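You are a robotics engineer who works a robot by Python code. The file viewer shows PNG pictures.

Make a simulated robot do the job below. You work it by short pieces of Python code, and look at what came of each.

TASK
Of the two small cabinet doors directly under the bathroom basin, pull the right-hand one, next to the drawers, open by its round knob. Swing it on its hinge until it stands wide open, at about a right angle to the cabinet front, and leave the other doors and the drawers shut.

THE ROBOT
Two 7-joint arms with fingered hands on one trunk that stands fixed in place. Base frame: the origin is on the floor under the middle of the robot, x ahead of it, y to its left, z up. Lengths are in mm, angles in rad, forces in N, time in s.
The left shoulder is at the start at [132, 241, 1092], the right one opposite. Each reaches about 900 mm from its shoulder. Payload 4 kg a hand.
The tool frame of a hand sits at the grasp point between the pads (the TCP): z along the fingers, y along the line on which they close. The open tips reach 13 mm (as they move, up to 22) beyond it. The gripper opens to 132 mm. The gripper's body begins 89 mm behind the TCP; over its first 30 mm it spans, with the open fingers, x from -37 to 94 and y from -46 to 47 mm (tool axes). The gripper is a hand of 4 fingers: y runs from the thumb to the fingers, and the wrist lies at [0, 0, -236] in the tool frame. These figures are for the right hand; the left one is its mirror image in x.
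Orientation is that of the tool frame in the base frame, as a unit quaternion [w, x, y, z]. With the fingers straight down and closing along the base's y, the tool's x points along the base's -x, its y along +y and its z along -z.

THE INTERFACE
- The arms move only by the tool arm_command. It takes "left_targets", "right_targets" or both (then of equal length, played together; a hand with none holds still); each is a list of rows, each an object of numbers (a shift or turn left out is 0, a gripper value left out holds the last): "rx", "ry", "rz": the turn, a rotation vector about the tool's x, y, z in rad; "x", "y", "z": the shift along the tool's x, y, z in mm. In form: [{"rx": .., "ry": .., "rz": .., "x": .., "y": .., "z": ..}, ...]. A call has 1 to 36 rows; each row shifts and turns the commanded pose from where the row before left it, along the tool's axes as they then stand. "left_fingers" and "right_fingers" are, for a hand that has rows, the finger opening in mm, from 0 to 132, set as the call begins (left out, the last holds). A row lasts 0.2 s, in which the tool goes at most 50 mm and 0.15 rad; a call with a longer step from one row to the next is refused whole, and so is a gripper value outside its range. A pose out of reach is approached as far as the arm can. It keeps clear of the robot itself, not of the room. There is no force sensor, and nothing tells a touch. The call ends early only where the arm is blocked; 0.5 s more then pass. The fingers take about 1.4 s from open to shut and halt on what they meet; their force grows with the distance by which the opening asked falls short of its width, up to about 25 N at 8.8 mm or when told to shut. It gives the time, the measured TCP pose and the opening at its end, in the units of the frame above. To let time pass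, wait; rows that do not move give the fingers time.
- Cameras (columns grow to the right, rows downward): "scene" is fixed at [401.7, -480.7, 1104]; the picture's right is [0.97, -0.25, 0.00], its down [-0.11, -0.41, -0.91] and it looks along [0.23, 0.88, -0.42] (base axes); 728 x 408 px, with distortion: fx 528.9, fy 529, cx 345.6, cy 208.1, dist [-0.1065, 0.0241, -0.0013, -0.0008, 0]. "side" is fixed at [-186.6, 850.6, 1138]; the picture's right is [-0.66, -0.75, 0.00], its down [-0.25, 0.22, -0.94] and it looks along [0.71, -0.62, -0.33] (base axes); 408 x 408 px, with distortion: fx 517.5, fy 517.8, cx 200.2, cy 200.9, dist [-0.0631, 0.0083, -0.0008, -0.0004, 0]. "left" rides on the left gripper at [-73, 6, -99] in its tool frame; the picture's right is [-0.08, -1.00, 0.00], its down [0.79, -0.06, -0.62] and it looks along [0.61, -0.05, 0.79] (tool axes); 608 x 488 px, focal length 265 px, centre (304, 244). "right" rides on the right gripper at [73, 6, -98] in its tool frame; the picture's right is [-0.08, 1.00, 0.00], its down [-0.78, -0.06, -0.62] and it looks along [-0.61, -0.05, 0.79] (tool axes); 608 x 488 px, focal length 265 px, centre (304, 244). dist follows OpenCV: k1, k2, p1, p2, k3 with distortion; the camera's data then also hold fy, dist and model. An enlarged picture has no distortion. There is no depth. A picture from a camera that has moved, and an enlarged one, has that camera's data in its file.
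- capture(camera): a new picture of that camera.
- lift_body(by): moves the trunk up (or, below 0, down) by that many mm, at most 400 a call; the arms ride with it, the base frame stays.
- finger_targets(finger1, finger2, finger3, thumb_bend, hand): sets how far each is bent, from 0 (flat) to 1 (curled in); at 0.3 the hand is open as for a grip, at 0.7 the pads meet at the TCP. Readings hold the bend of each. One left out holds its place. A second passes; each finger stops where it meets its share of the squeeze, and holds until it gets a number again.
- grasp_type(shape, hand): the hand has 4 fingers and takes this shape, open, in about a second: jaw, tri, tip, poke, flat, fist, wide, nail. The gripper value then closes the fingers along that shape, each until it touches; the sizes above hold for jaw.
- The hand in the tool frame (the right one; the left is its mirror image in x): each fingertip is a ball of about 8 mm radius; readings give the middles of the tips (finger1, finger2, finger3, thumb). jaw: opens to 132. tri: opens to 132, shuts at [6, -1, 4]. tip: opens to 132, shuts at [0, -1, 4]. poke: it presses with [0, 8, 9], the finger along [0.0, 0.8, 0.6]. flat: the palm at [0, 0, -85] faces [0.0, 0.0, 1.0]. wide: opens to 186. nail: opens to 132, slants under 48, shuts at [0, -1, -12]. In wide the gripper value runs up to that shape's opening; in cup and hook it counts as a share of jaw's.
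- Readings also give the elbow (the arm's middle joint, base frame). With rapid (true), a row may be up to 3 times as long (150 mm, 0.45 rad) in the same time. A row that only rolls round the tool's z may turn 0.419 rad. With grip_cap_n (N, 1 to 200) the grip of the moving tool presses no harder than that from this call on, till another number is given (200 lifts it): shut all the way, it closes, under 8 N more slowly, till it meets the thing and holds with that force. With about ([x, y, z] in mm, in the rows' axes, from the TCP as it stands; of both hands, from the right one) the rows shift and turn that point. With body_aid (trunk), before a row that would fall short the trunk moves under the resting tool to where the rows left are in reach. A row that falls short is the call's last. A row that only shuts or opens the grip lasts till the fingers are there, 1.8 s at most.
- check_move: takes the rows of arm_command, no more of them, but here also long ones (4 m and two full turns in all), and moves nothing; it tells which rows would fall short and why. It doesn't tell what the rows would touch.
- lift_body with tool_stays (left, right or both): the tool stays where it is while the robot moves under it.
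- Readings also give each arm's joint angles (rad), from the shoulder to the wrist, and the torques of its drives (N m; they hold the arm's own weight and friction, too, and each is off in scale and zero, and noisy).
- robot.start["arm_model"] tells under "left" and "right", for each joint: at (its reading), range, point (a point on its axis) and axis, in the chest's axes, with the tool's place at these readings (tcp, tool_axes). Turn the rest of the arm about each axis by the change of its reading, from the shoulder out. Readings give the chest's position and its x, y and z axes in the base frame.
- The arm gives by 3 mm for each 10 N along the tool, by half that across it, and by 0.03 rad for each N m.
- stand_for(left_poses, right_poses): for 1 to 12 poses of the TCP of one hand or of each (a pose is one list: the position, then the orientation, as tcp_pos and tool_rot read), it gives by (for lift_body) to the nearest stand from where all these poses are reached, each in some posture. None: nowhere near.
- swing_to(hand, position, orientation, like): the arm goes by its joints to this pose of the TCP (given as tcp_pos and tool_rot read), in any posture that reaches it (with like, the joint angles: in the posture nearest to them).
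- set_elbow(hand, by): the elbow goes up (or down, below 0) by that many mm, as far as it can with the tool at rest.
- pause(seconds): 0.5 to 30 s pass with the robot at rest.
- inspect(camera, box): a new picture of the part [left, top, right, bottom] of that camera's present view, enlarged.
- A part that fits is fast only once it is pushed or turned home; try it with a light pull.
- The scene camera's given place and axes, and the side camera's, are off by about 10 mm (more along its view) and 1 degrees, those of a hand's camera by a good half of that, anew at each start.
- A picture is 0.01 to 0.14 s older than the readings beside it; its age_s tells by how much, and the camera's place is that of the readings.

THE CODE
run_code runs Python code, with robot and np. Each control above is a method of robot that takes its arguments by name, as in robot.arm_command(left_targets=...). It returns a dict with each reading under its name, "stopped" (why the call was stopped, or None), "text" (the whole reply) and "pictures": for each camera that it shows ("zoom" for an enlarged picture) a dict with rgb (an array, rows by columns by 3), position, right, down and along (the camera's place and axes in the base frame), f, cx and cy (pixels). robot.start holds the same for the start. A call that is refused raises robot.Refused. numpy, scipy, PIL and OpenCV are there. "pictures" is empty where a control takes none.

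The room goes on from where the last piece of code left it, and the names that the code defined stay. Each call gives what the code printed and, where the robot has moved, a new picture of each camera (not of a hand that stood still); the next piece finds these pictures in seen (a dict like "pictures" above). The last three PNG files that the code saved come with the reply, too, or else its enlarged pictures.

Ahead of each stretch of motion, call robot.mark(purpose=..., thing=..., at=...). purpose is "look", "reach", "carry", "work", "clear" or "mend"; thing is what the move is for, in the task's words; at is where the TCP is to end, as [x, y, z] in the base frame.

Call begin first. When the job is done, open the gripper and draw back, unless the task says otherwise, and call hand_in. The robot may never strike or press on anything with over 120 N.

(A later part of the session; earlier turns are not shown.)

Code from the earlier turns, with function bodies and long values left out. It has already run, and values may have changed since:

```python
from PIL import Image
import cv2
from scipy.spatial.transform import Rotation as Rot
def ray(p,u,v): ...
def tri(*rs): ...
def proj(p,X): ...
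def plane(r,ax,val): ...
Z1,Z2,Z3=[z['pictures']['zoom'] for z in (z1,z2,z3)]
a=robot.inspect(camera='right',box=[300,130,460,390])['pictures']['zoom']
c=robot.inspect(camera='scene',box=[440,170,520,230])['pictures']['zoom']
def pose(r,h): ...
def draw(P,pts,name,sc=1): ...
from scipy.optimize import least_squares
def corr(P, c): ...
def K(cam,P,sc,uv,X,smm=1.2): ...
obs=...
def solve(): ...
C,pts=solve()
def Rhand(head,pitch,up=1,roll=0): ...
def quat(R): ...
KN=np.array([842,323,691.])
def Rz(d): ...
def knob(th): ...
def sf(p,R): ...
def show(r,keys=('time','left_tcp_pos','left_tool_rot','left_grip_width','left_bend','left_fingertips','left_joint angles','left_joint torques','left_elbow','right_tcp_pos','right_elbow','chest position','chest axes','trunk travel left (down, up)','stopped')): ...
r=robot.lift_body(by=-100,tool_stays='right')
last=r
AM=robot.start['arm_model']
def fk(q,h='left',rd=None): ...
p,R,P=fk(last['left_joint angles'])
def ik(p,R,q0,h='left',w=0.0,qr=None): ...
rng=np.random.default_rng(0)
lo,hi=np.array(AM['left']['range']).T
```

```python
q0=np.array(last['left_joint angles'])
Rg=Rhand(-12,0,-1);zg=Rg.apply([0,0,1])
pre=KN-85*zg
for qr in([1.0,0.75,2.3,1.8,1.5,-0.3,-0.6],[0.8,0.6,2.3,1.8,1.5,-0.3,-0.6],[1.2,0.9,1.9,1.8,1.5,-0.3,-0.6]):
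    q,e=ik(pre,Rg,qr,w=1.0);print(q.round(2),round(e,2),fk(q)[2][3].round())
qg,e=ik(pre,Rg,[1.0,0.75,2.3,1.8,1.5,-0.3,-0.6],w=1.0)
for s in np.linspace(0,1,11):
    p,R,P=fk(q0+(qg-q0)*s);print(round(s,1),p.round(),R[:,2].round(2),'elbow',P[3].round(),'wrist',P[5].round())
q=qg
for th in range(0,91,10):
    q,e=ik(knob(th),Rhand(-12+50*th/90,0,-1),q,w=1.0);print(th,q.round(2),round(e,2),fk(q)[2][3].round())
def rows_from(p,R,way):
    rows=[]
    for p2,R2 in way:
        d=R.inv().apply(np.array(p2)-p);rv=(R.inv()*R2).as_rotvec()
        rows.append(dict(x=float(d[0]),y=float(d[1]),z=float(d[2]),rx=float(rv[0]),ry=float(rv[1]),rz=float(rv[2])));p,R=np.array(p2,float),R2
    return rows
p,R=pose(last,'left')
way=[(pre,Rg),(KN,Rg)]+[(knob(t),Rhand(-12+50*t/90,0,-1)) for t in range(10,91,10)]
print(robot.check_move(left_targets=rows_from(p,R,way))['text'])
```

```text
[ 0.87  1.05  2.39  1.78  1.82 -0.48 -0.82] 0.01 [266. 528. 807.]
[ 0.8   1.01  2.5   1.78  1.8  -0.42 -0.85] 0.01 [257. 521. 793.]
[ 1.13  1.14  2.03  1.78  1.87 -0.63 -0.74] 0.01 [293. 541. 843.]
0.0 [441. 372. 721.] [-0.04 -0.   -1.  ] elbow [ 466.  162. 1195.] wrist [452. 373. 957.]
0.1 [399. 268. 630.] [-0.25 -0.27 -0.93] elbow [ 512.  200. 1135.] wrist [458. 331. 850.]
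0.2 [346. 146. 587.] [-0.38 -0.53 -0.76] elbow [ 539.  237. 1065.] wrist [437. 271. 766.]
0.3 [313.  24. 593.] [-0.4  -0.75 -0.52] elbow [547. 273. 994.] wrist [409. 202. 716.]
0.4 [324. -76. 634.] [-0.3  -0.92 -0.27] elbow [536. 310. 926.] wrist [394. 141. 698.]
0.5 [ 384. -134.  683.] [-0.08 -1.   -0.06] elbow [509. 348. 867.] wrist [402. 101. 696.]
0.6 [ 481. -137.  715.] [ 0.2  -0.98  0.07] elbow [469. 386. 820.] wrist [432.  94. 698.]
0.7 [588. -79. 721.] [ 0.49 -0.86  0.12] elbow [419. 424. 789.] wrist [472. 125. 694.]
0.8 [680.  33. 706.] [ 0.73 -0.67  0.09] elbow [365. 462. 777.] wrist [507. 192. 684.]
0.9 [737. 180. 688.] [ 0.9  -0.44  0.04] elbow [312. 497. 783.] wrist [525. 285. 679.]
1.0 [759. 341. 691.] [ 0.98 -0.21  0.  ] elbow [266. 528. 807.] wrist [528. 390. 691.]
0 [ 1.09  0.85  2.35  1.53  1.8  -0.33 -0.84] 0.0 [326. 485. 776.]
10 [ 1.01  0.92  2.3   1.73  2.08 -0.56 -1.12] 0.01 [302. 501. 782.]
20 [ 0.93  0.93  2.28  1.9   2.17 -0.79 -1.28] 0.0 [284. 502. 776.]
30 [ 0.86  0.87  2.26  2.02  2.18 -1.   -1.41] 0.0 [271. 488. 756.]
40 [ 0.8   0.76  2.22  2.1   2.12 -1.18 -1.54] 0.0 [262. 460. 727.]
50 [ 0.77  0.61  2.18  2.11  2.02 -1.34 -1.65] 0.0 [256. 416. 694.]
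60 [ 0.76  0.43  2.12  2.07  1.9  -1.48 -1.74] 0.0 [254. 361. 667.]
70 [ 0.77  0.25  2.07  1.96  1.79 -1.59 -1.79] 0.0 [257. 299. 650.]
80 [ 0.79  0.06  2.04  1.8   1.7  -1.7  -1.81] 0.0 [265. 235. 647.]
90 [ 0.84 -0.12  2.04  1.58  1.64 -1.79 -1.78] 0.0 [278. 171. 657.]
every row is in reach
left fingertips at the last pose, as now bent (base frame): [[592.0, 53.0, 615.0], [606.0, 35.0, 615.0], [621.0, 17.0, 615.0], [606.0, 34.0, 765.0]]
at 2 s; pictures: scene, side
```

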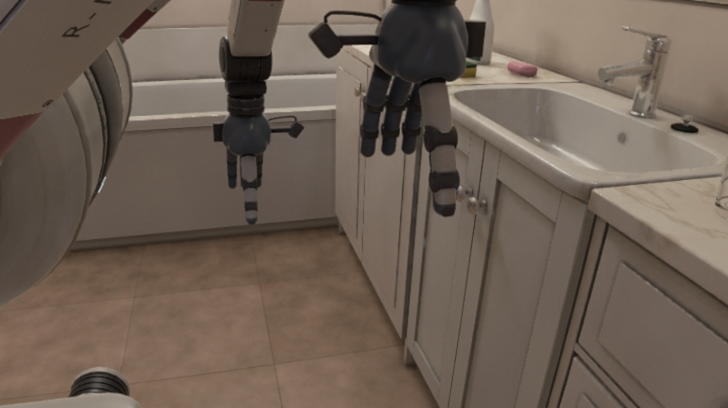

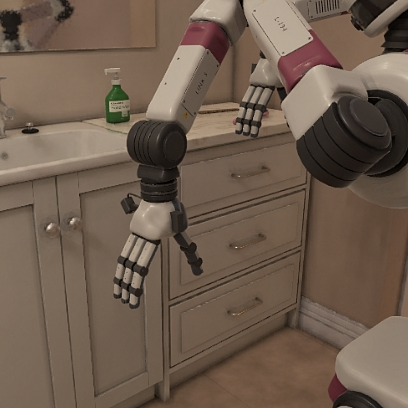

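```python
def line(p,R,p2,R2,n=None,vmax=40,wmax=0.13,ease=True):
    p2=np.array(p2,float);rv=(R.inv()*R2).as_rotvec()
    if n is None: n=int(np.ceil(max(np.linalg.norm(p2-p)/vmax,np.linalg.norm(rv)/wmax,1)))+(1 if ease else 0)
    w=np.ones(n)
    if ease and n>2: w[0]=w[-1]=0.5
    s=np.cumsum(w)/w.sum()
    return [(p+(p2-p)*t,R*Rot.from_rotvec(rv*t)) for t in s]
last=robot.grasp_type(shape='tip',hand='left')
p,R=pose(last,'left')
way=line(p,R,pre,Rg,wmax=0.12);rows=rows_from(p,R,way);print(len(rows))
ck=robot.check_move(left_targets=rows)['text'];print(ck)
if 'every row is in reach' in ck:
    robot.mark(purpose='reach',thing='round knob of the right-hand door under the basin',at=[float(v) for v in pre.round()])
    last=robot.arm_command(left_targets=rows,left_fingers=62)
    cmd=(pre.copy(),Rg)
    show(last);print(pre,quat(Rg))
```

```text
18
every row is in reach
left fingertips at the last pose, as now bent (base frame): [[754.0, 365.0, 591.0], [763.0, 339.0, 615.0], [745.0, 320.0, 590.0], [761.0, 339.0, 765.0]]
time 7.3
left_tcp_pos [759.3, 340.5, 690.2]
left_tool_rot [0.444, -0.443, 0.551, -0.55]
left_grip_width 62.6
left_bend [0.0, 0.51, 0.01, 0.51]
left_fingertips [[-23.3, 102.7, -12.9], [0.0, 38.9, 5.5], [23.2, 102.3, -13.2], [0.3, -41.2, 4.3]]
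left_joint angles [2.393, 0.487, -0.016, 1.777, 2.447, -1.573, -0.086]
left_joint torques [15.29, -0.18, 0.34, -0.84, 0.04, -1.0, 0.03]
left_elbow [510.1, 398.4, 1008.2]
right_tcp_pos [577.4, -36.0, 917.7]
right_elbow [459.2, -328.2, 1200.9]
chest position [187.6, -0.7, 998.2]
chest axes [[0.7941, 0.0, -0.6078], [0.0, 1.0, 0.0], [0.6078, 0.0, 0.7941]]
trunk travel left (down, up) [-9.0, 342.0]
stopped None
[758.85745394 340.67249372 691.        ] [0.44499671605030994, -0.44499671605030994, 0.5495251793179634, -0.5495251793179634]
at 7 s; pictures: scene, left, side
```

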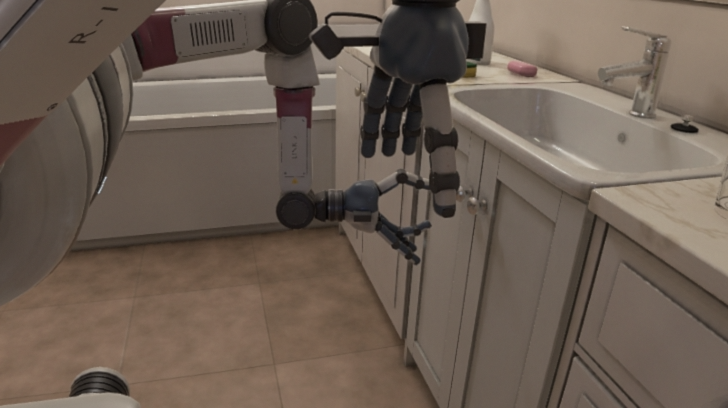

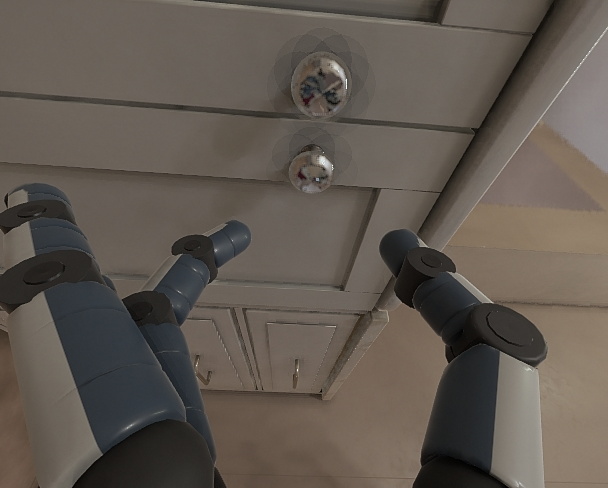

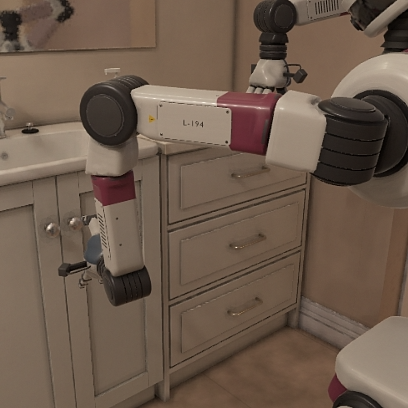

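```python
p,R=pose(last,'left');tipsL=[p+R.apply(t) for t in last['left_fingertips']]
f1=robot.inspect(camera='left',box=[240,40,400,200])['pictures']['zoom']
f2=robot.inspect(camera='left',box=[190,160,450,300])['pictures']['zoom']
f3=robot.inspect(camera='scene',box=[380,165,510,275])['pictures']['zoom']
def draw2(P,pts,name,sc=1):
    im=cv2.resize(np.ascontiguousarray(P['rgb']),None,fx=sc,fy=sc,interpolation=cv2.INTER_CUBIC)
    for X,rad in pts:
        X=np.array(X,float);dd=(X-P['position'])@P['along']
        if dd<=0: continue
        u=proj(P,X)*sc
        cv2.circle(im,(int(u[0]),int(u[1])),max(2,int(rad*P['f']/dd*sc)),(255,0,0),1)
        cv2.circle(im,(int(u[0]),int(u[1])),1,(255,255,0),1)
    Image.fromarray(im).save(name)
mk=[(t,8) for t in tipsL]+[(pts['rknob'],16),(pts['lknob'],16),(pts['panel_tf'],2),(pts['panel_th'],2),([865.7,322.7,691],10)]
draw2(corr(f1,C['left']),mk,'t1.png',2);draw2(corr(f2,C['left']),mk,'t2.png',2);draw2(corr(f3,C['scene']),mk,'t3.png',2)
```

```text
at 7 s; pictures: t1.png, t2.png, t3.png
```

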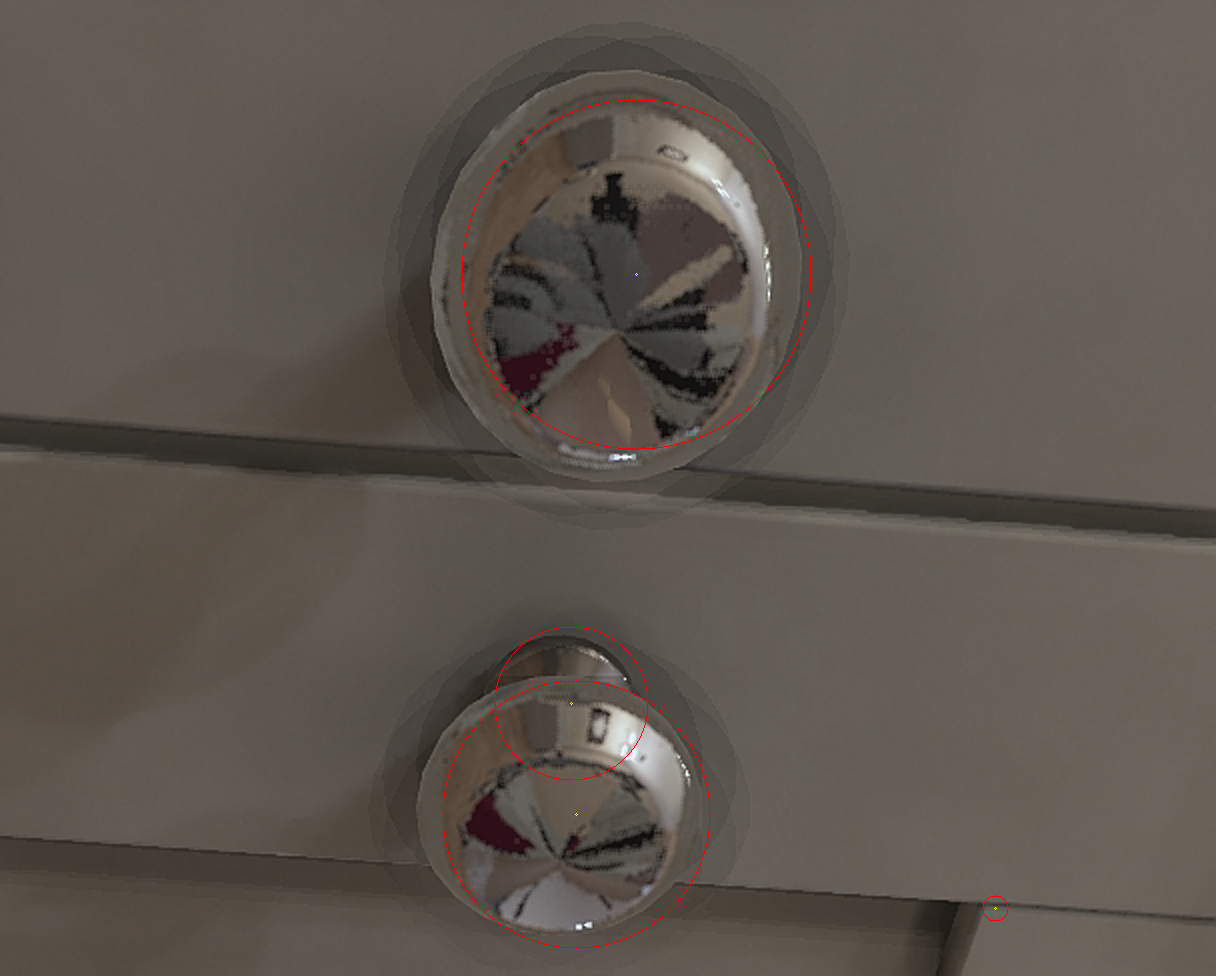

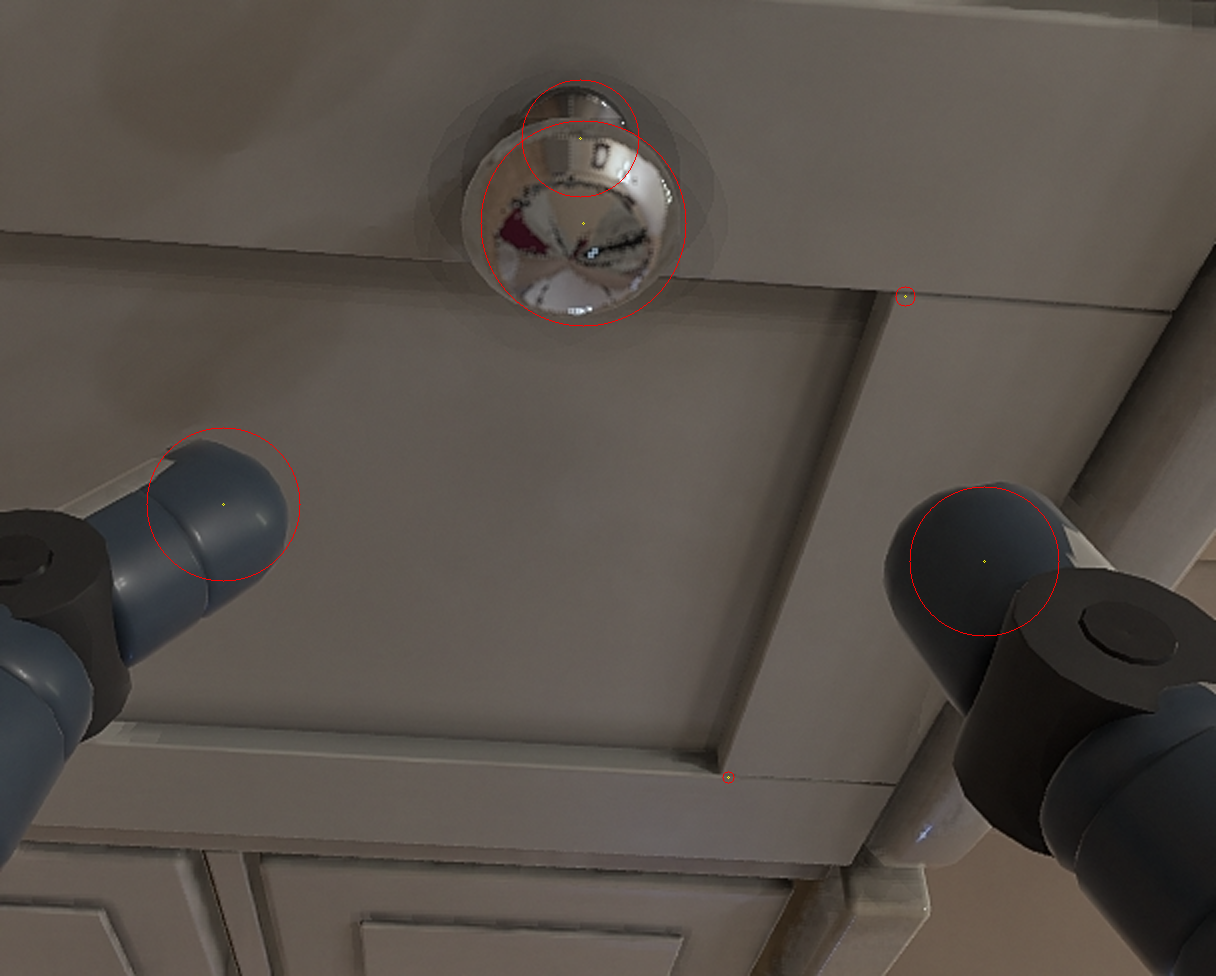

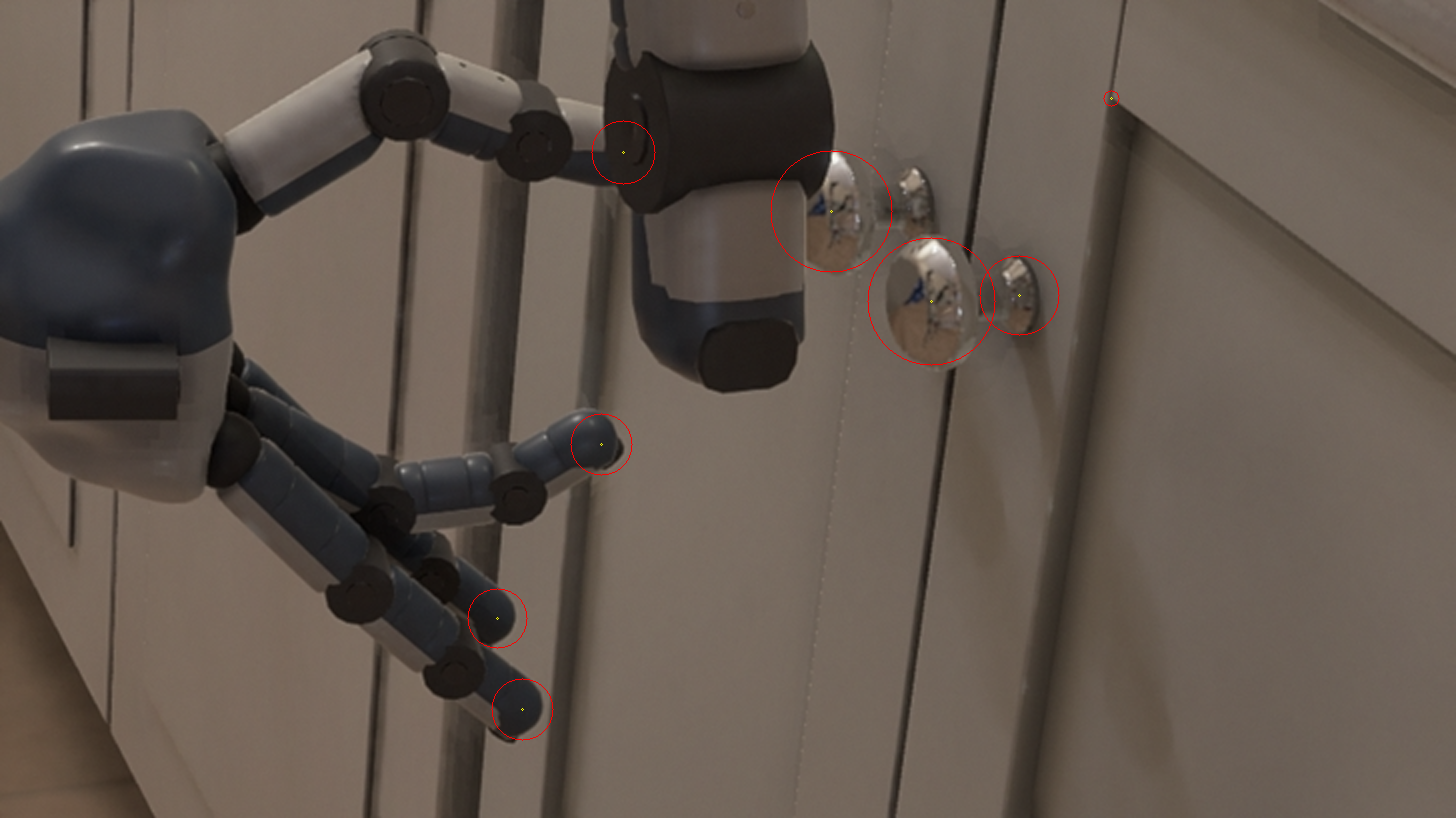

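```python
obs['rknob'].append(('left',f1,280,401.5));obs['lknob'].append(('left',f1,308.5,137));obs['panel_tf'].append(('left',f1,490.5,451.5));obs['panel_th'].append(('left',f2,360,386))
obs['door_th']=[('left',f2,425.5,432.5),('scene',Z1,499,152)]
K('left',f2,2,(215,513),tipsL[1]);K('left',f2,2,(972,572),tipsL[3])
K('scene',f3,2,(588,441),tipsL[1]);K('scene',f3,2,(487,615),tipsL[0]);K('scene',f3,2,(514,705),tipsL[2])
C,pts=solve()
cc=corr(c,C['scene'])
for nm,uv in (('head',(314,243)),('base',(394,237)),('front',(296,246))): print(nm,plane(ray(cc,*uv),1,pts['rknob'][1]))
```

```text
scene [-2.  -0.7  9.5] [-0.42 -0.27 -1.14]
side [6.6 0.4 4.3] [ 0.62  0.02 -0.88]
right [  4.5   0.7 -13. ] [-0.4  -0.45  0.19]
left [-4.4 -4.  -2.8] [ 0.2  -0.04  0.13]
rknob [845.1 322.5 690.2] [1.  1.  0.8]
lknob [844.9 380.8 689.8] [1.1 0.9 0.7]
door_bh [867.7  56.2 104.9] [4.7 3.1 4.9]
panel_bh [863.6 112.3 162.8] [4.3 2.8 4.4]
panel_th [868.9 114.3 756. ] [1.6 1.6 1.3]
panel_tf [869.  294.4 754.5] [1.2 1.1 0.9]
lpanel_t [867.4 408.6 754.7] [2.  1.7 1.4]
foot [ 8.818e+02  3.710e+01 -8.000e-01] [4.1 3.1 2.8]
door_th [869.3  57.  812. ] [1.9 2.4 1.6]
cost 16.329729257236743 129 1.8082760148926924
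head [845.1 322.5 690.4]
base [869.1 322.5 689.9]
front [839.8 322.5 690. ]
at 7 s; pictures: none, as the robot has not moved
```

```python
G=np.array([853.0,322.5,690.2]);TIP=np.array([0,0,5.])
tg=G-Rg.apply(TIP)
robot.mark(purpose='reach',thing='round knob of the right-hand door under the basin',at=[float(v) for v in tg.round()])
last=robot.set_elbow(hand='left',by=-200);show(last)
p,R=pose(last,'left')
way=line(p,R,tg,Rg,n=5)
def arc(H,G,t0,t1,h0,h1,n,ease=True):
    w=np.ones(n)
    if ease: w[0]=w[-1]=0.5
    out=[]
    for s in np.cumsum(w)/w.sum():
        Rr=Rhand(h0+(h1-h0)*s,0,-1);out.append((H+Rz(t0+(t1-t0)*s).apply(G-H)-Rr.apply(TIP),Rr))
    return out
H=np.array([878,58,0.])
print(robot.check_move(left_targets=rows_from(p,R,way+arc(H,G,0,92,-12,40,20)))['text'])
```

```text
time 10.2
left_tcp_pos [759.2, 339.8, 689.8]
left_tool_rot [0.444, -0.444, 0.551, -0.549]
left_grip_width 62.6
left_bend [0.0, 0.51, 0.01, 0.51]
left_fingertips [[-23.3, 102.7, -12.9], [0.0, 38.9, 5.5], [23.2, 102.3, -13.2], [0.3, -41.2, 4.3]]
left_joint angles [1.11, 1.134, 2.053, 1.78, 1.859, -0.614, -0.745]
left_joint torques [10.05, 10.5, 6.3, 3.0, -0.41, -0.9, 0.05]
left_elbow [291.3, 542.5, 840.4]
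right_tcp_pos [577.3, -36.0, 917.7]
right_elbow [458.1, -328.4, 1203.0]
chest position [187.7, -0.7, 998.0]
chest axes [[0.7936, 0.0001, -0.6084], [0.0, 1.0, 0.0001], [0.6084, 0.0, 0.7936]]
trunk travel left (down, up) [-9.0, 342.0]
stopped None
every row is in reach
left fingertips at the last pose, as now bent (base frame): [[586.0, 30.0, 587.0], [614.0, 24.0, 651.0], [615.0, -5.0, 587.0], [613.0, 24.0, 731.0]]
at 10 s; pictures: scene, side
```

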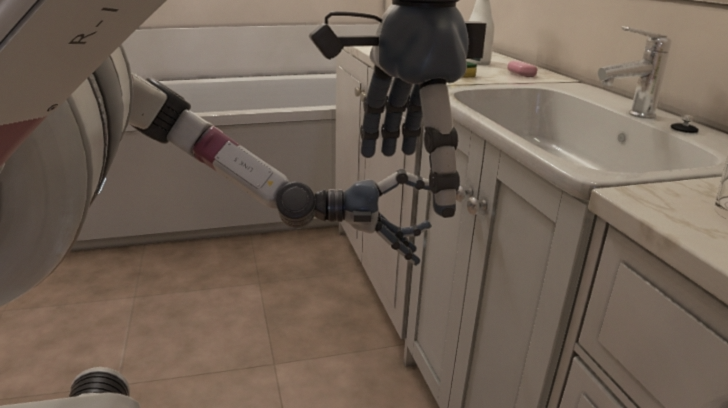

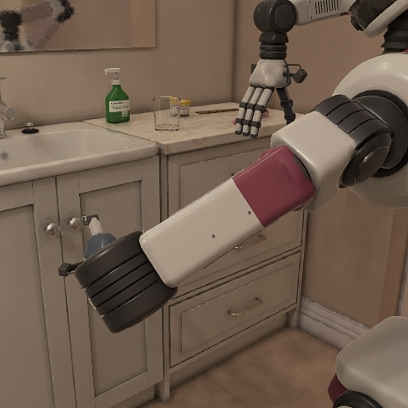

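```python
p,R=pose(last,'left')
last=robot.arm_command(left_targets=rows_from(p,R,line(p,R,tg,Rg,n=5)));show(last);print(tg)
def look(extra=(),boxL=[190,140,450,320],boxS=[420,160,530,250]):
    p,R=pose(last,'left');T=[p+R.apply(t) for t in last['left_fingertips']]
    mk=[(t,8) for t in T]+list(extra)
    A=corr(robot.inspect(camera='left',box=boxL)['pictures']['zoom'],C['left'])
    B=corr(robot.inspect(camera='scene',box=boxS)['pictures']['zoom'],C['scene'])
    draw2(A,mk,'t1.png',1.5);draw2(B,mk,'t2.png',1.5)
    return A,B
A,B=look([(pts['rknob'],17)])
```

```text
time 11.6
left_tcp_pos [848.9, 322.6, 690.5]
left_tool_rot [-0.446, 0.445, -0.548, 0.55]
left_grip_width 62.6
left_bend [0.0, 0.51, 0.01, 0.51]
left_fingertips [[-23.3, 102.7, -12.9], [0.0, 38.9, 5.5], [23.2, 102.3, -13.2], [0.3, -41.2, 4.3]]
left_joint angles [1.276, 0.92, 2.068, 1.503, 1.847, -0.457, -0.744]
left_joint torques [12.3, 9.32, 6.59, 3.71, -0.26, -0.88, 0.01]
left_elbow [351.3, 496.1, 811.2]
right_tcp_pos [578.3, -34.7, 916.7]
right_elbow [458.1, -328.4, 1203.0]
chest position [188.1, -0.7, 997.6]
chest axes [[0.7929, 0.0, -0.6093], [0.0, 1.0, 0.0], [0.6093, 0.0, 0.7929]]
trunk travel left (down, up) [-9.0, 342.0]
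stopped None
[848.109262   323.53955845 690.2       ]
at 12 s; pictures: scene, left, side, t1.png, t2.png
```

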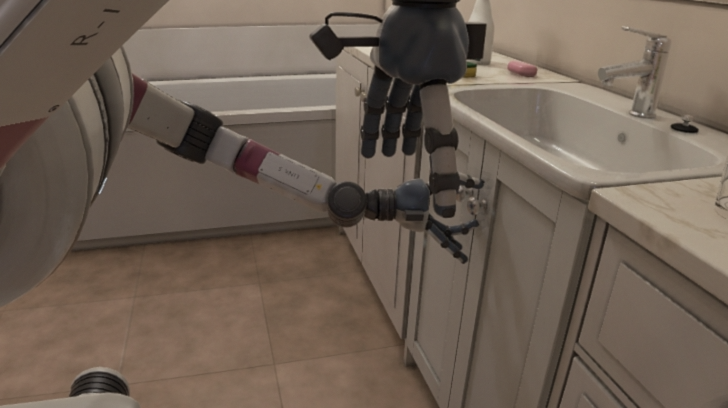

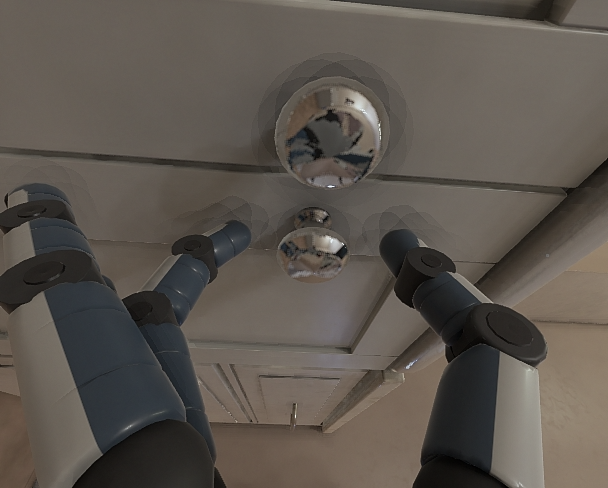

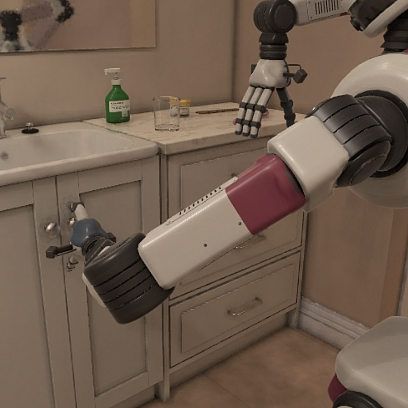

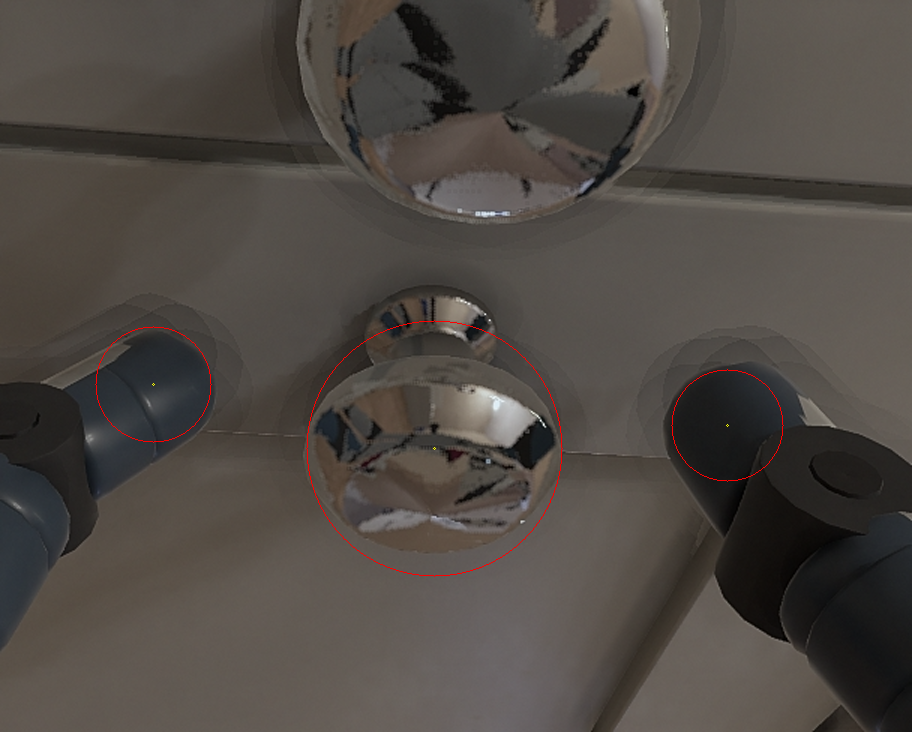

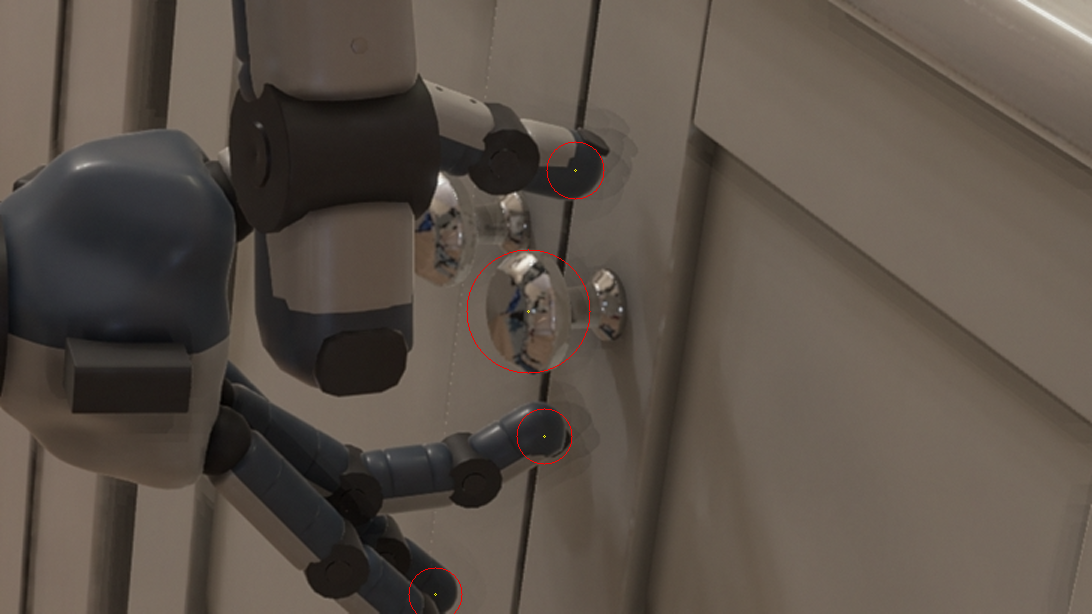

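```python
last=robot.arm_command(left_targets=[dict(x=0)],left_fingers=0);show(last)
A,B=look([(pts['rknob'],17)])
```

```text
time 13.9
left_tcp_pos [850.0, 323.8, 692.5]
left_tool_rot [-0.45, 0.443, -0.545, 0.551]
left_grip_width 24.7
left_bend [0.11, 0.66, 0.11, 0.63]
left_fingertips [[-23.0, 91.8, -3.3], [-0.8, 15.9, 3.1], [23.3, 92.3, -3.0], [-0.5, -18.4, 0.2]]
left_joint angles [1.276, 0.915, 2.07, 1.496, 1.831, -0.464, -0.735]
left_joint torques [10.59, 8.85, 5.07, 3.06, -0.12, -0.45, 0.19]
left_elbow [346.7, 495.9, 809.0]
right_tcp_pos [578.5, -34.8, 916.4]
right_elbow [458.1, -328.4, 1203.0]
chest position [188.2, -0.8, 997.6]
chest axes [[0.7929, 0.0001, -0.6094], [0.0, 1.0, 0.0001], [0.6094, -0.0001, 0.7929]]
trunk travel left (down, up) [-9.0, 342.0]
stopped None
at 14 s; pictures: scene, left, side, t1.png, t2.png
```

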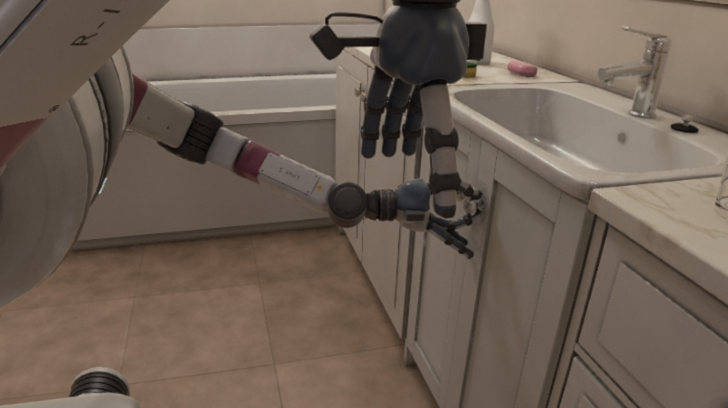

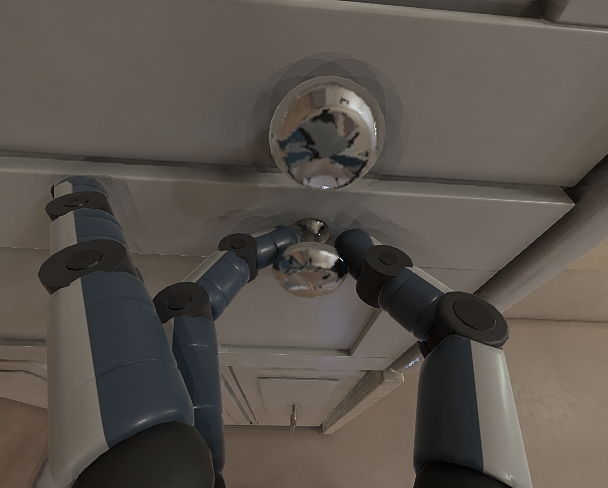

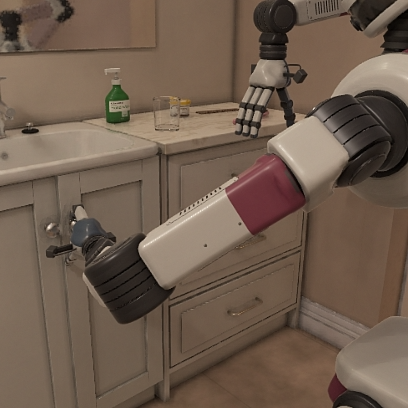

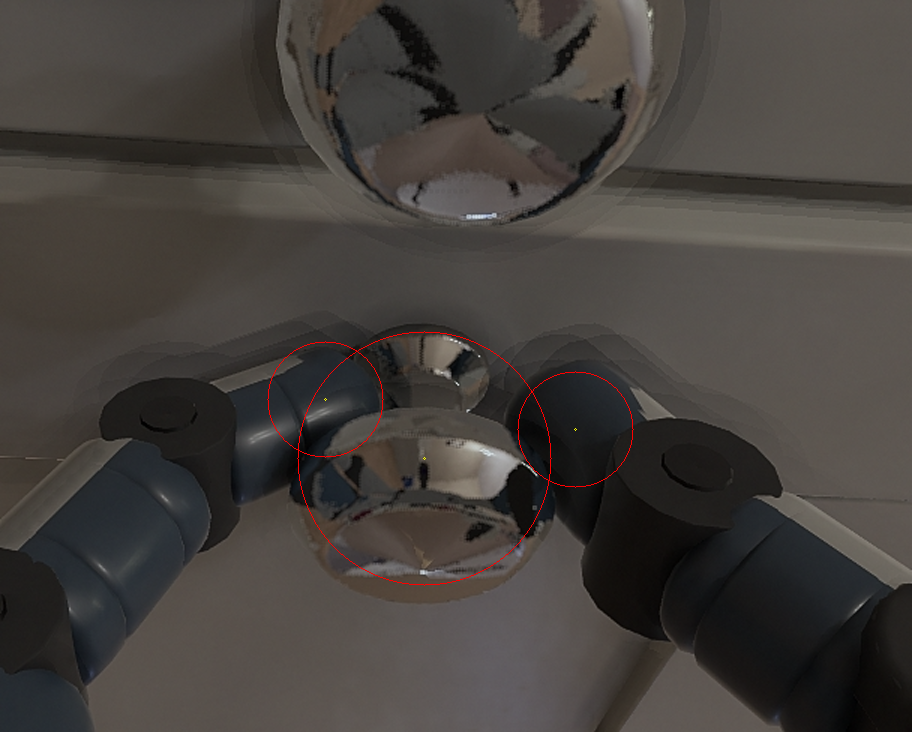

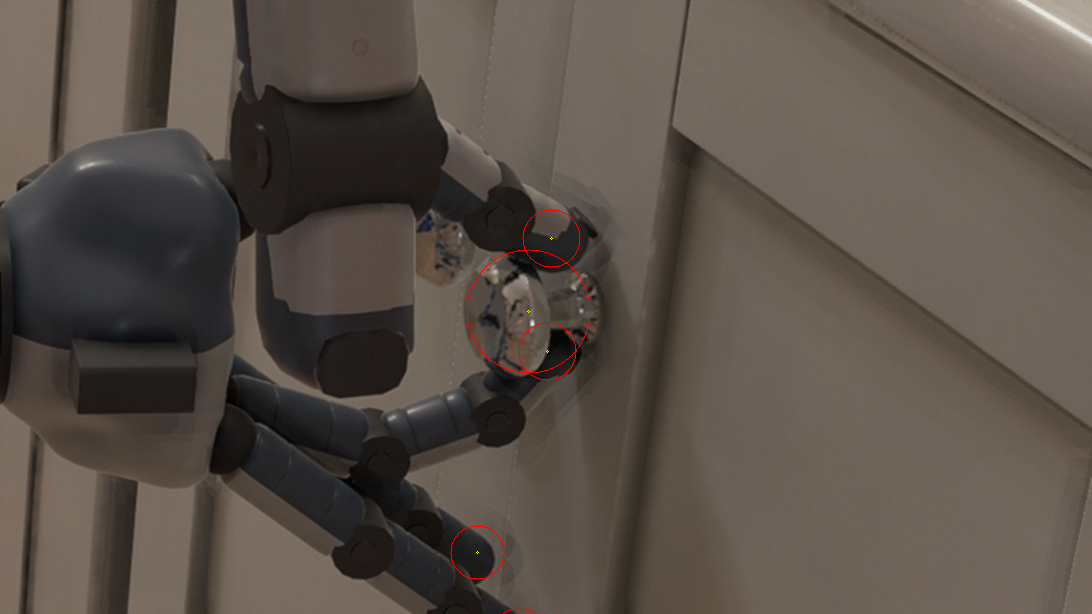

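```python
pc=np.array([848.9,322.6,690.5]);Rc=Rg
H=np.array([877,58,0.])
n=8;w=np.ones(n);w[0]=.4;w[1]=.8;w[-1]=.6;way=[]
for s in np.cumsum(w)/w.sum():
    way.append((H+Rz(27*s).apply(pc-H)+[0,0,1.2*s],Rz(27*s)*Rc))
rows=rows_from(pc,Rc,way)
ck=robot.check_move(left_targets=rows)['text'];print(ck)
if 'every row is in reach' in ck:
    robot.mark(purpose='work',thing='right-hand door under the basin, pulled open by its knob',at=[float(v) for v in way[-1][0].round()])
    last=robot.arm_command(left_targets=rows);pc,Rc=way[-1];show(last);print(pc,quat(Rc))
    A,B=look(boxS=[400,130,620,330])
    D=corr(robot.inspect(camera='right',box=[300,130,608,390])['pictures']['zoom'],C['right']);draw2(D,[(pts['door_bh'],3),(pts['door_th'],3)],'t3.png',2)
```

```text
every row is in reach
left fingertips at the last pose, as now bent (base frame): [[722.0, 304.0, 599.0], [733.0, 283.0, 675.0], [734.0, 259.0, 599.0], [731.0, 283.0, 709.0]]
time 15.9
left_tcp_pos [729.0, 284.1, 693.6]
left_tool_rot [0.565, -0.56, 0.428, -0.429]
left_grip_width 24.7
left_bend [0.16, 0.66, 0.17, 0.63]
left_fingertips [[-22.3, 87.7, -0.7], [-0.8, 15.9, 3.1], [23.2, 87.7, 0.2], [0.3, -18.1, 0.9]]
left_joint angles [1.084, 0.822, 2.026, 1.96, 2.262, -1.297, -1.419]
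left_joint torques [7.92, 5.96, 3.28, 4.74, -0.14, 0.56, 0.09]
left_elbow [322.7, 475.3, 760.2]
right_tcp_pos [578.1, -34.6, 916.9]
right_elbow [458.1, -328.4, 1203.0]
chest position [187.9, -0.6, 997.7]
chest axes [[0.793, 0.0, -0.6092], [-0.0001, 1.0, -0.0001], [0.6092, 0.0001, 0.793]]
trunk travel left (down, up) [-9.0, 342.0]
stopped None
[731.83683044 281.00319326 691.7       ] [0.560985526796931, -0.560985526796931, 0.4304593345768794, -0.4304593345768794]
at 16 s; pictures: scene, left, side, t1.png, t2.png, t3.png
```

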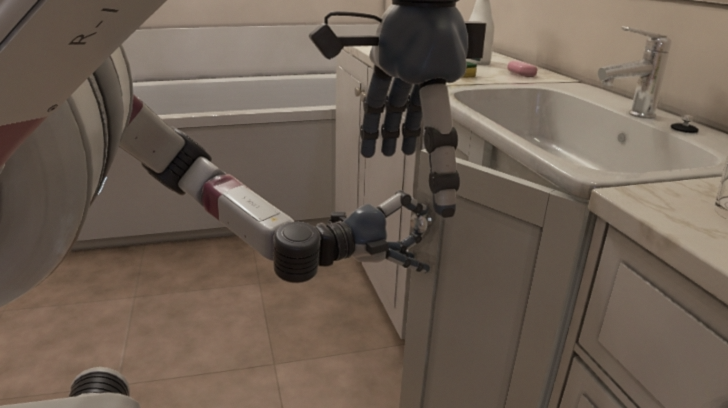

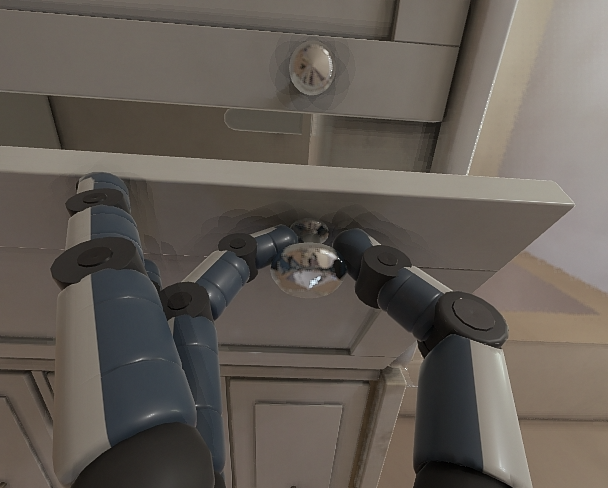

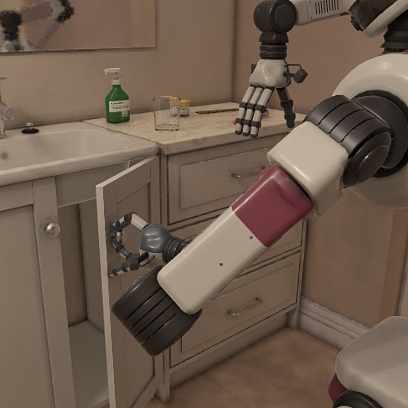

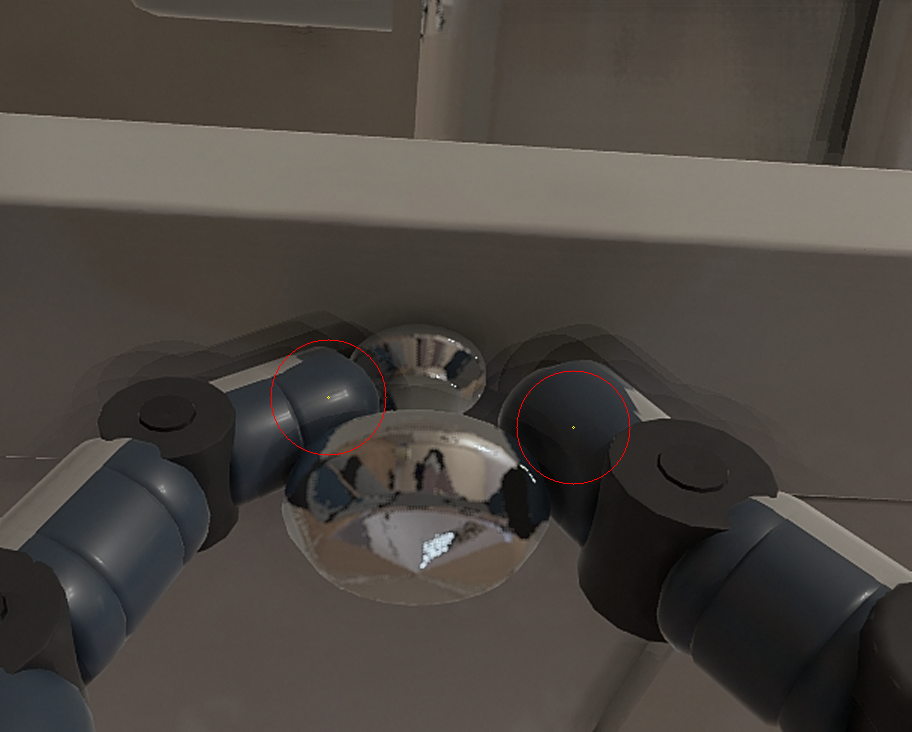

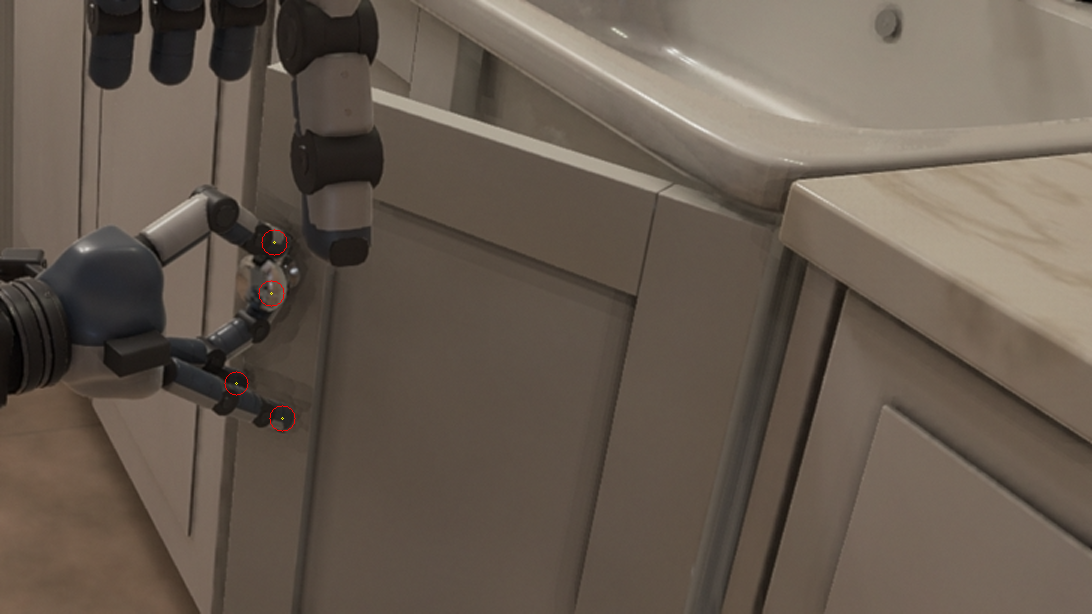

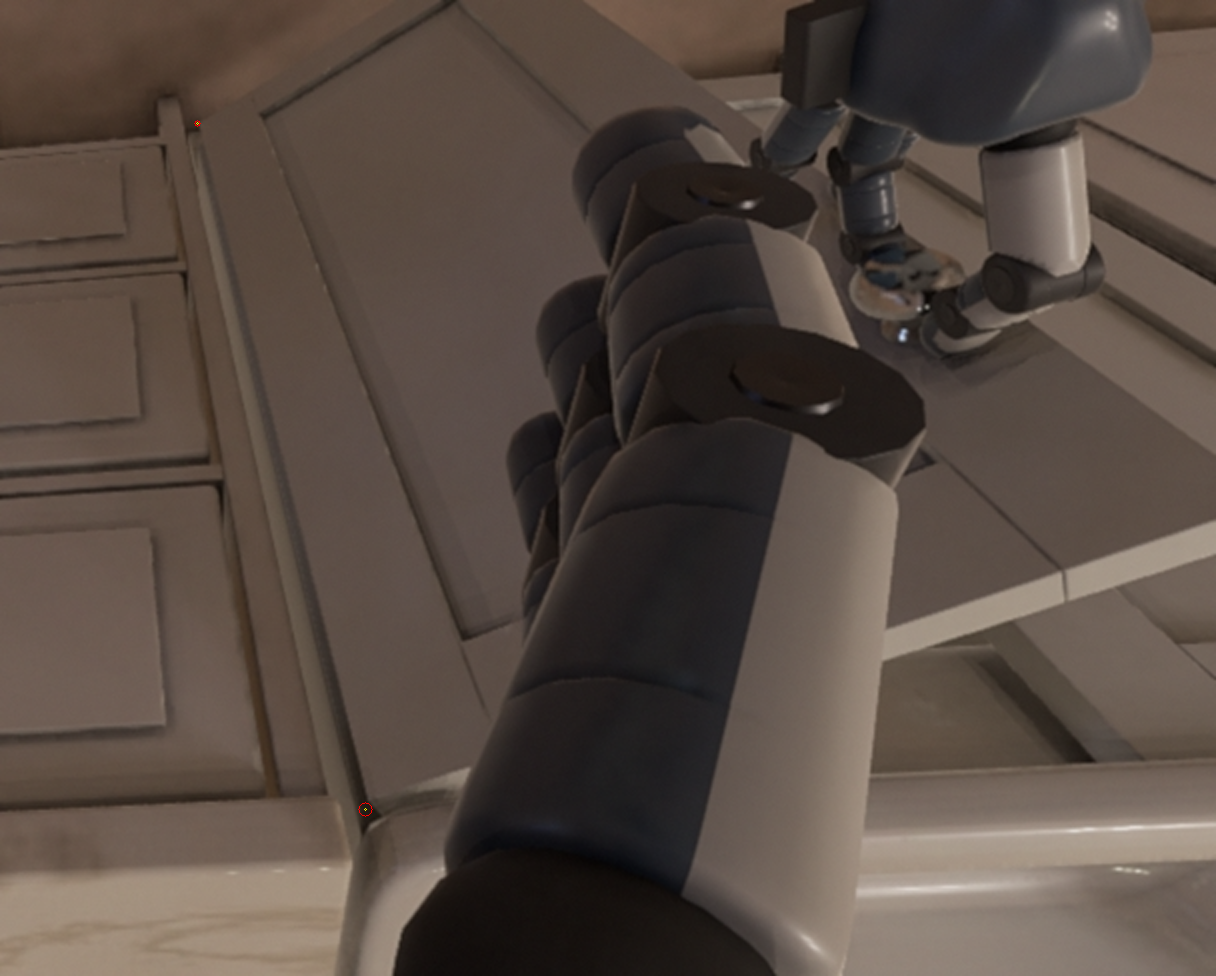

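```python
zt=755.5
ac=corr(a,C['right']);Z3c=corr(Z3,C['right']);Z1c=corr(Z1,C['scene'])
b_th=plane(ray(ac,358,341),2,zt);a_th=plane(ray(D,231,320.5),2,zt)
b_tf=plane(ray(Z3c,283,404),2,zt);a_tf=plane(ray(D,468.5,231),2,zt)
s_b=plane(ray(Z1c,432,188),2,zt);s_a=plane(ray(B,636/1.5,295/1.5),2,zt)
print(b_th,a_th,b_tf,a_tf,s_b,s_a)
def hinge(prs):
    def f(x): return np.concatenate([(np.r_[x[:2],0]+Rz(x[2]).apply(np.r_[u[:2]-x[:2],0]))[:2]-v[:2] for u,v in prs])
    s=least_squares(f,[870,58,28]);return s.x.round(1),s.fun.round(1)
print(hinge([(b_th,a_th),(b_tf,a_tf)]))
print(hinge([(b_th,a_th),(b_tf,a_tf),(s_b,s_a)]))
LC=corr(seen['left'],C['left'])
print('left cam: panel_th',plane(ray(LC,350,353),2,zt),'free top corner',plane(ray(LC,574,205),2,812), 'back',plane(ray(LC,555,182),2,812))
print('tri th',tri(ray(LC,350,353),ray(D,231,320.5),ray(B,636/1.5,295/1.5)))
p,R=pose(last,'left')
print('knob',tri(ray(A,416/1.5,505/1.5),ray(B,263/1.5,283/1.5),ray(D,905/2,285/2)))
kn=tri(ray(A,416/1.5,505/1.5),ray(B,263/1.5,283/1.5))[0];print(kn,R.inv().apply(kn-p))
print(hinge([(pts['rknob'],kn),(pts['panel_th'],tri(ray(LC,350,353),ray(D,231,320.5),ray(B,636/1.5,295/1.5))[0])]))
```

```text
[867.7 114.4 755.5] [839.4 106.9 755.5] [867.4 293.5 755.5] [753.1 260.3 755.5] [871.2 116.5 755.5] [843.1 108.4 755.5]
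(array([870.9,  57.2,  29.3]), array([ 0.8, -1.3, -0.8,  1.3]))
(array([871.4,  58. ,  29.3]), array([ 1.1, -1.5, -0.6,  1. , -0.6,  0.5]))
left cam: panel_th [844.9 104.5 755.5] free top corner [730.2 310.8 812. ] back [743.9 319.1 812. ]
tri th (array([841.9, 107.7, 754.8]), [0.3, 1.0, 1.3])
knob (array([720.7, 275.9, 690.4]), [0.4, 0.9, 0.8])
[721.4 275.4 690.5] [ 6.37884806  3.01732593 -9.65743453]
(array([870.9,  60.3,  29.2]), array([-0.9,  1.2,  0.9, -1.2]))
at 16 s; pictures: none, as the robot has not moved
```

```python
H=np.array([870.5,58,0.]);PV=np.array([0,0,-2.]);th0=29.1
p,R=pose(last,'left');Gm=p+R.apply(PV);Gm[2]=692.5
def posed(th,hd,pt):
    Rr=Rhand(hd,pt,-1);return H+Rz(th-th0).apply(Gm-H)-Rr.apply(PV),Rr
def doorco(X,th):
    v=Rz(-th).apply(np.array(X)-H)+H;return round(869-v[0],1),round(v[1],1)
for th,hd,pt in((29.1,15,0),(60,36,3),(89,44,0),(89,44,5),(89,44,8),(89,47,5)):
    P_,R_=posed(th,hd,pt)
    print(th,hd,pt,[doorco(P_+R_.apply(t),th) for t in([-23.3,102.7,-12.9],[-22.3,87.7,-.7],[-.8,15.9,3.1],[.3,-18.1,.9])])
def seg(a,b,n):
    w=np.ones(n);w[0]=.4;w[1]=.8;w[-1]=.5;a=np.array(a,float);b=np.array(b,float)
    return [posed(*(a+(b-a)*s)) for s in np.cumsum(w)/w.sum()]
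for hd,pt in((42,5),(45,5),(48,5),(45,8)):
    way=seg((th0,15,0),(62,36,3),9)+seg((62,36,3),(90,hd,pt),8)
    print(hd,pt,robot.check_move(left_targets=rows_from(pc,Rc,way))['text'][:300])
    print(ik(*way[-1],[0.8,-.15,2.05,1.55,1.6,-1.8,-1.78],w=1)[0].round(2))
```

```text
29.1 15 0 [(np.float64(19.0), np.float64(350.1)), (np.float64(7.4), np.float64(346.2)), (np.float64(9.0), np.float64(324.4)), (np.float64(11.4), np.float64(323.9))]
60 36 3 [(np.float64(19.5), np.float64(352.7)), (np.float64(8.1), np.float64(346.6)), (np.float64(9.9), np.float64(323.8)), (np.float64(10.7), np.float64(323.0))]
89 44 0 [(np.float64(5.4), np.float64(349.0)), (np.float64(-2.6), np.float64(339.7)), (np.float64(9.9), np.float64(321.8)), (np.float64(12.3), np.float64(322.6))]
89 44 5 [(np.float64(11.7), np.float64(355.3)), (np.float64(2.8), np.float64(345.1)), (np.float64(10.9), np.float64(322.8)), (np.float64(11.2), np.float64(321.5))]
89 44 8 [(np.float64(15.4), np.float64(359.1)), (np.float64(6.1), np.float64(348.3)), (np.float64(11.5), np.float64(323.4)), (np.float64(10.5), np.float64(320.8))]
89 47 5 [(np.float64(13.3), np.float64(355.4)), (np.float64(3.9), np.float64(345.7)), (np.float64(10.8), np.float64(323.0)), (np.float64(11.0), np.float64(321.6))]
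42 5 every row is in reach
left fingertips at the last pose, as now bent (base frame): [[583.0, 57.0, 604.0], [605.0, 46.0, 676.0], [614.0, 23.0, 606.0], [606.0, 47.0, 709.0]]
[ 0.82 -0.17  2.11  1.61  1.65 -1.8  -1.83]
45 5 every row is in reach
left fingertips at the last pose, as now bent (base frame): [[582.0, 56.0, 604.0], [605.0, 46.0, 676.0], [615.0, 23.0, 605.0], [606.0, 47.0, 709.0]]
[ 0.83 -0.2   2.13  1.56  1.64 -1.83 -1.81]
48 5 every row is in reach
left fingertips at the last pose, as now bent (base frame): [[582.0, 55.0, 604.0], [605.0, 46.0, 676.0], [616.0, 24.0, 605.0], [605.0, 47.0, 709.0]]
[ 0.84 -0.23  2.15  1.52  1.62 -1.87 -1.8 ]
45 8 every row is in reach
left fingertips at the last pose, as now bent (base frame): [[579.0, 53.0, 605.0], [604.0, 46.0, 676.0], [612.0, 20.0, 606.0], [606.0, 47.0, 709.0]]
[ 0.82 -0.21  2.15  1.6   1.67 -1.83 -1.84]
at 16 s; pictures: scene, side
```

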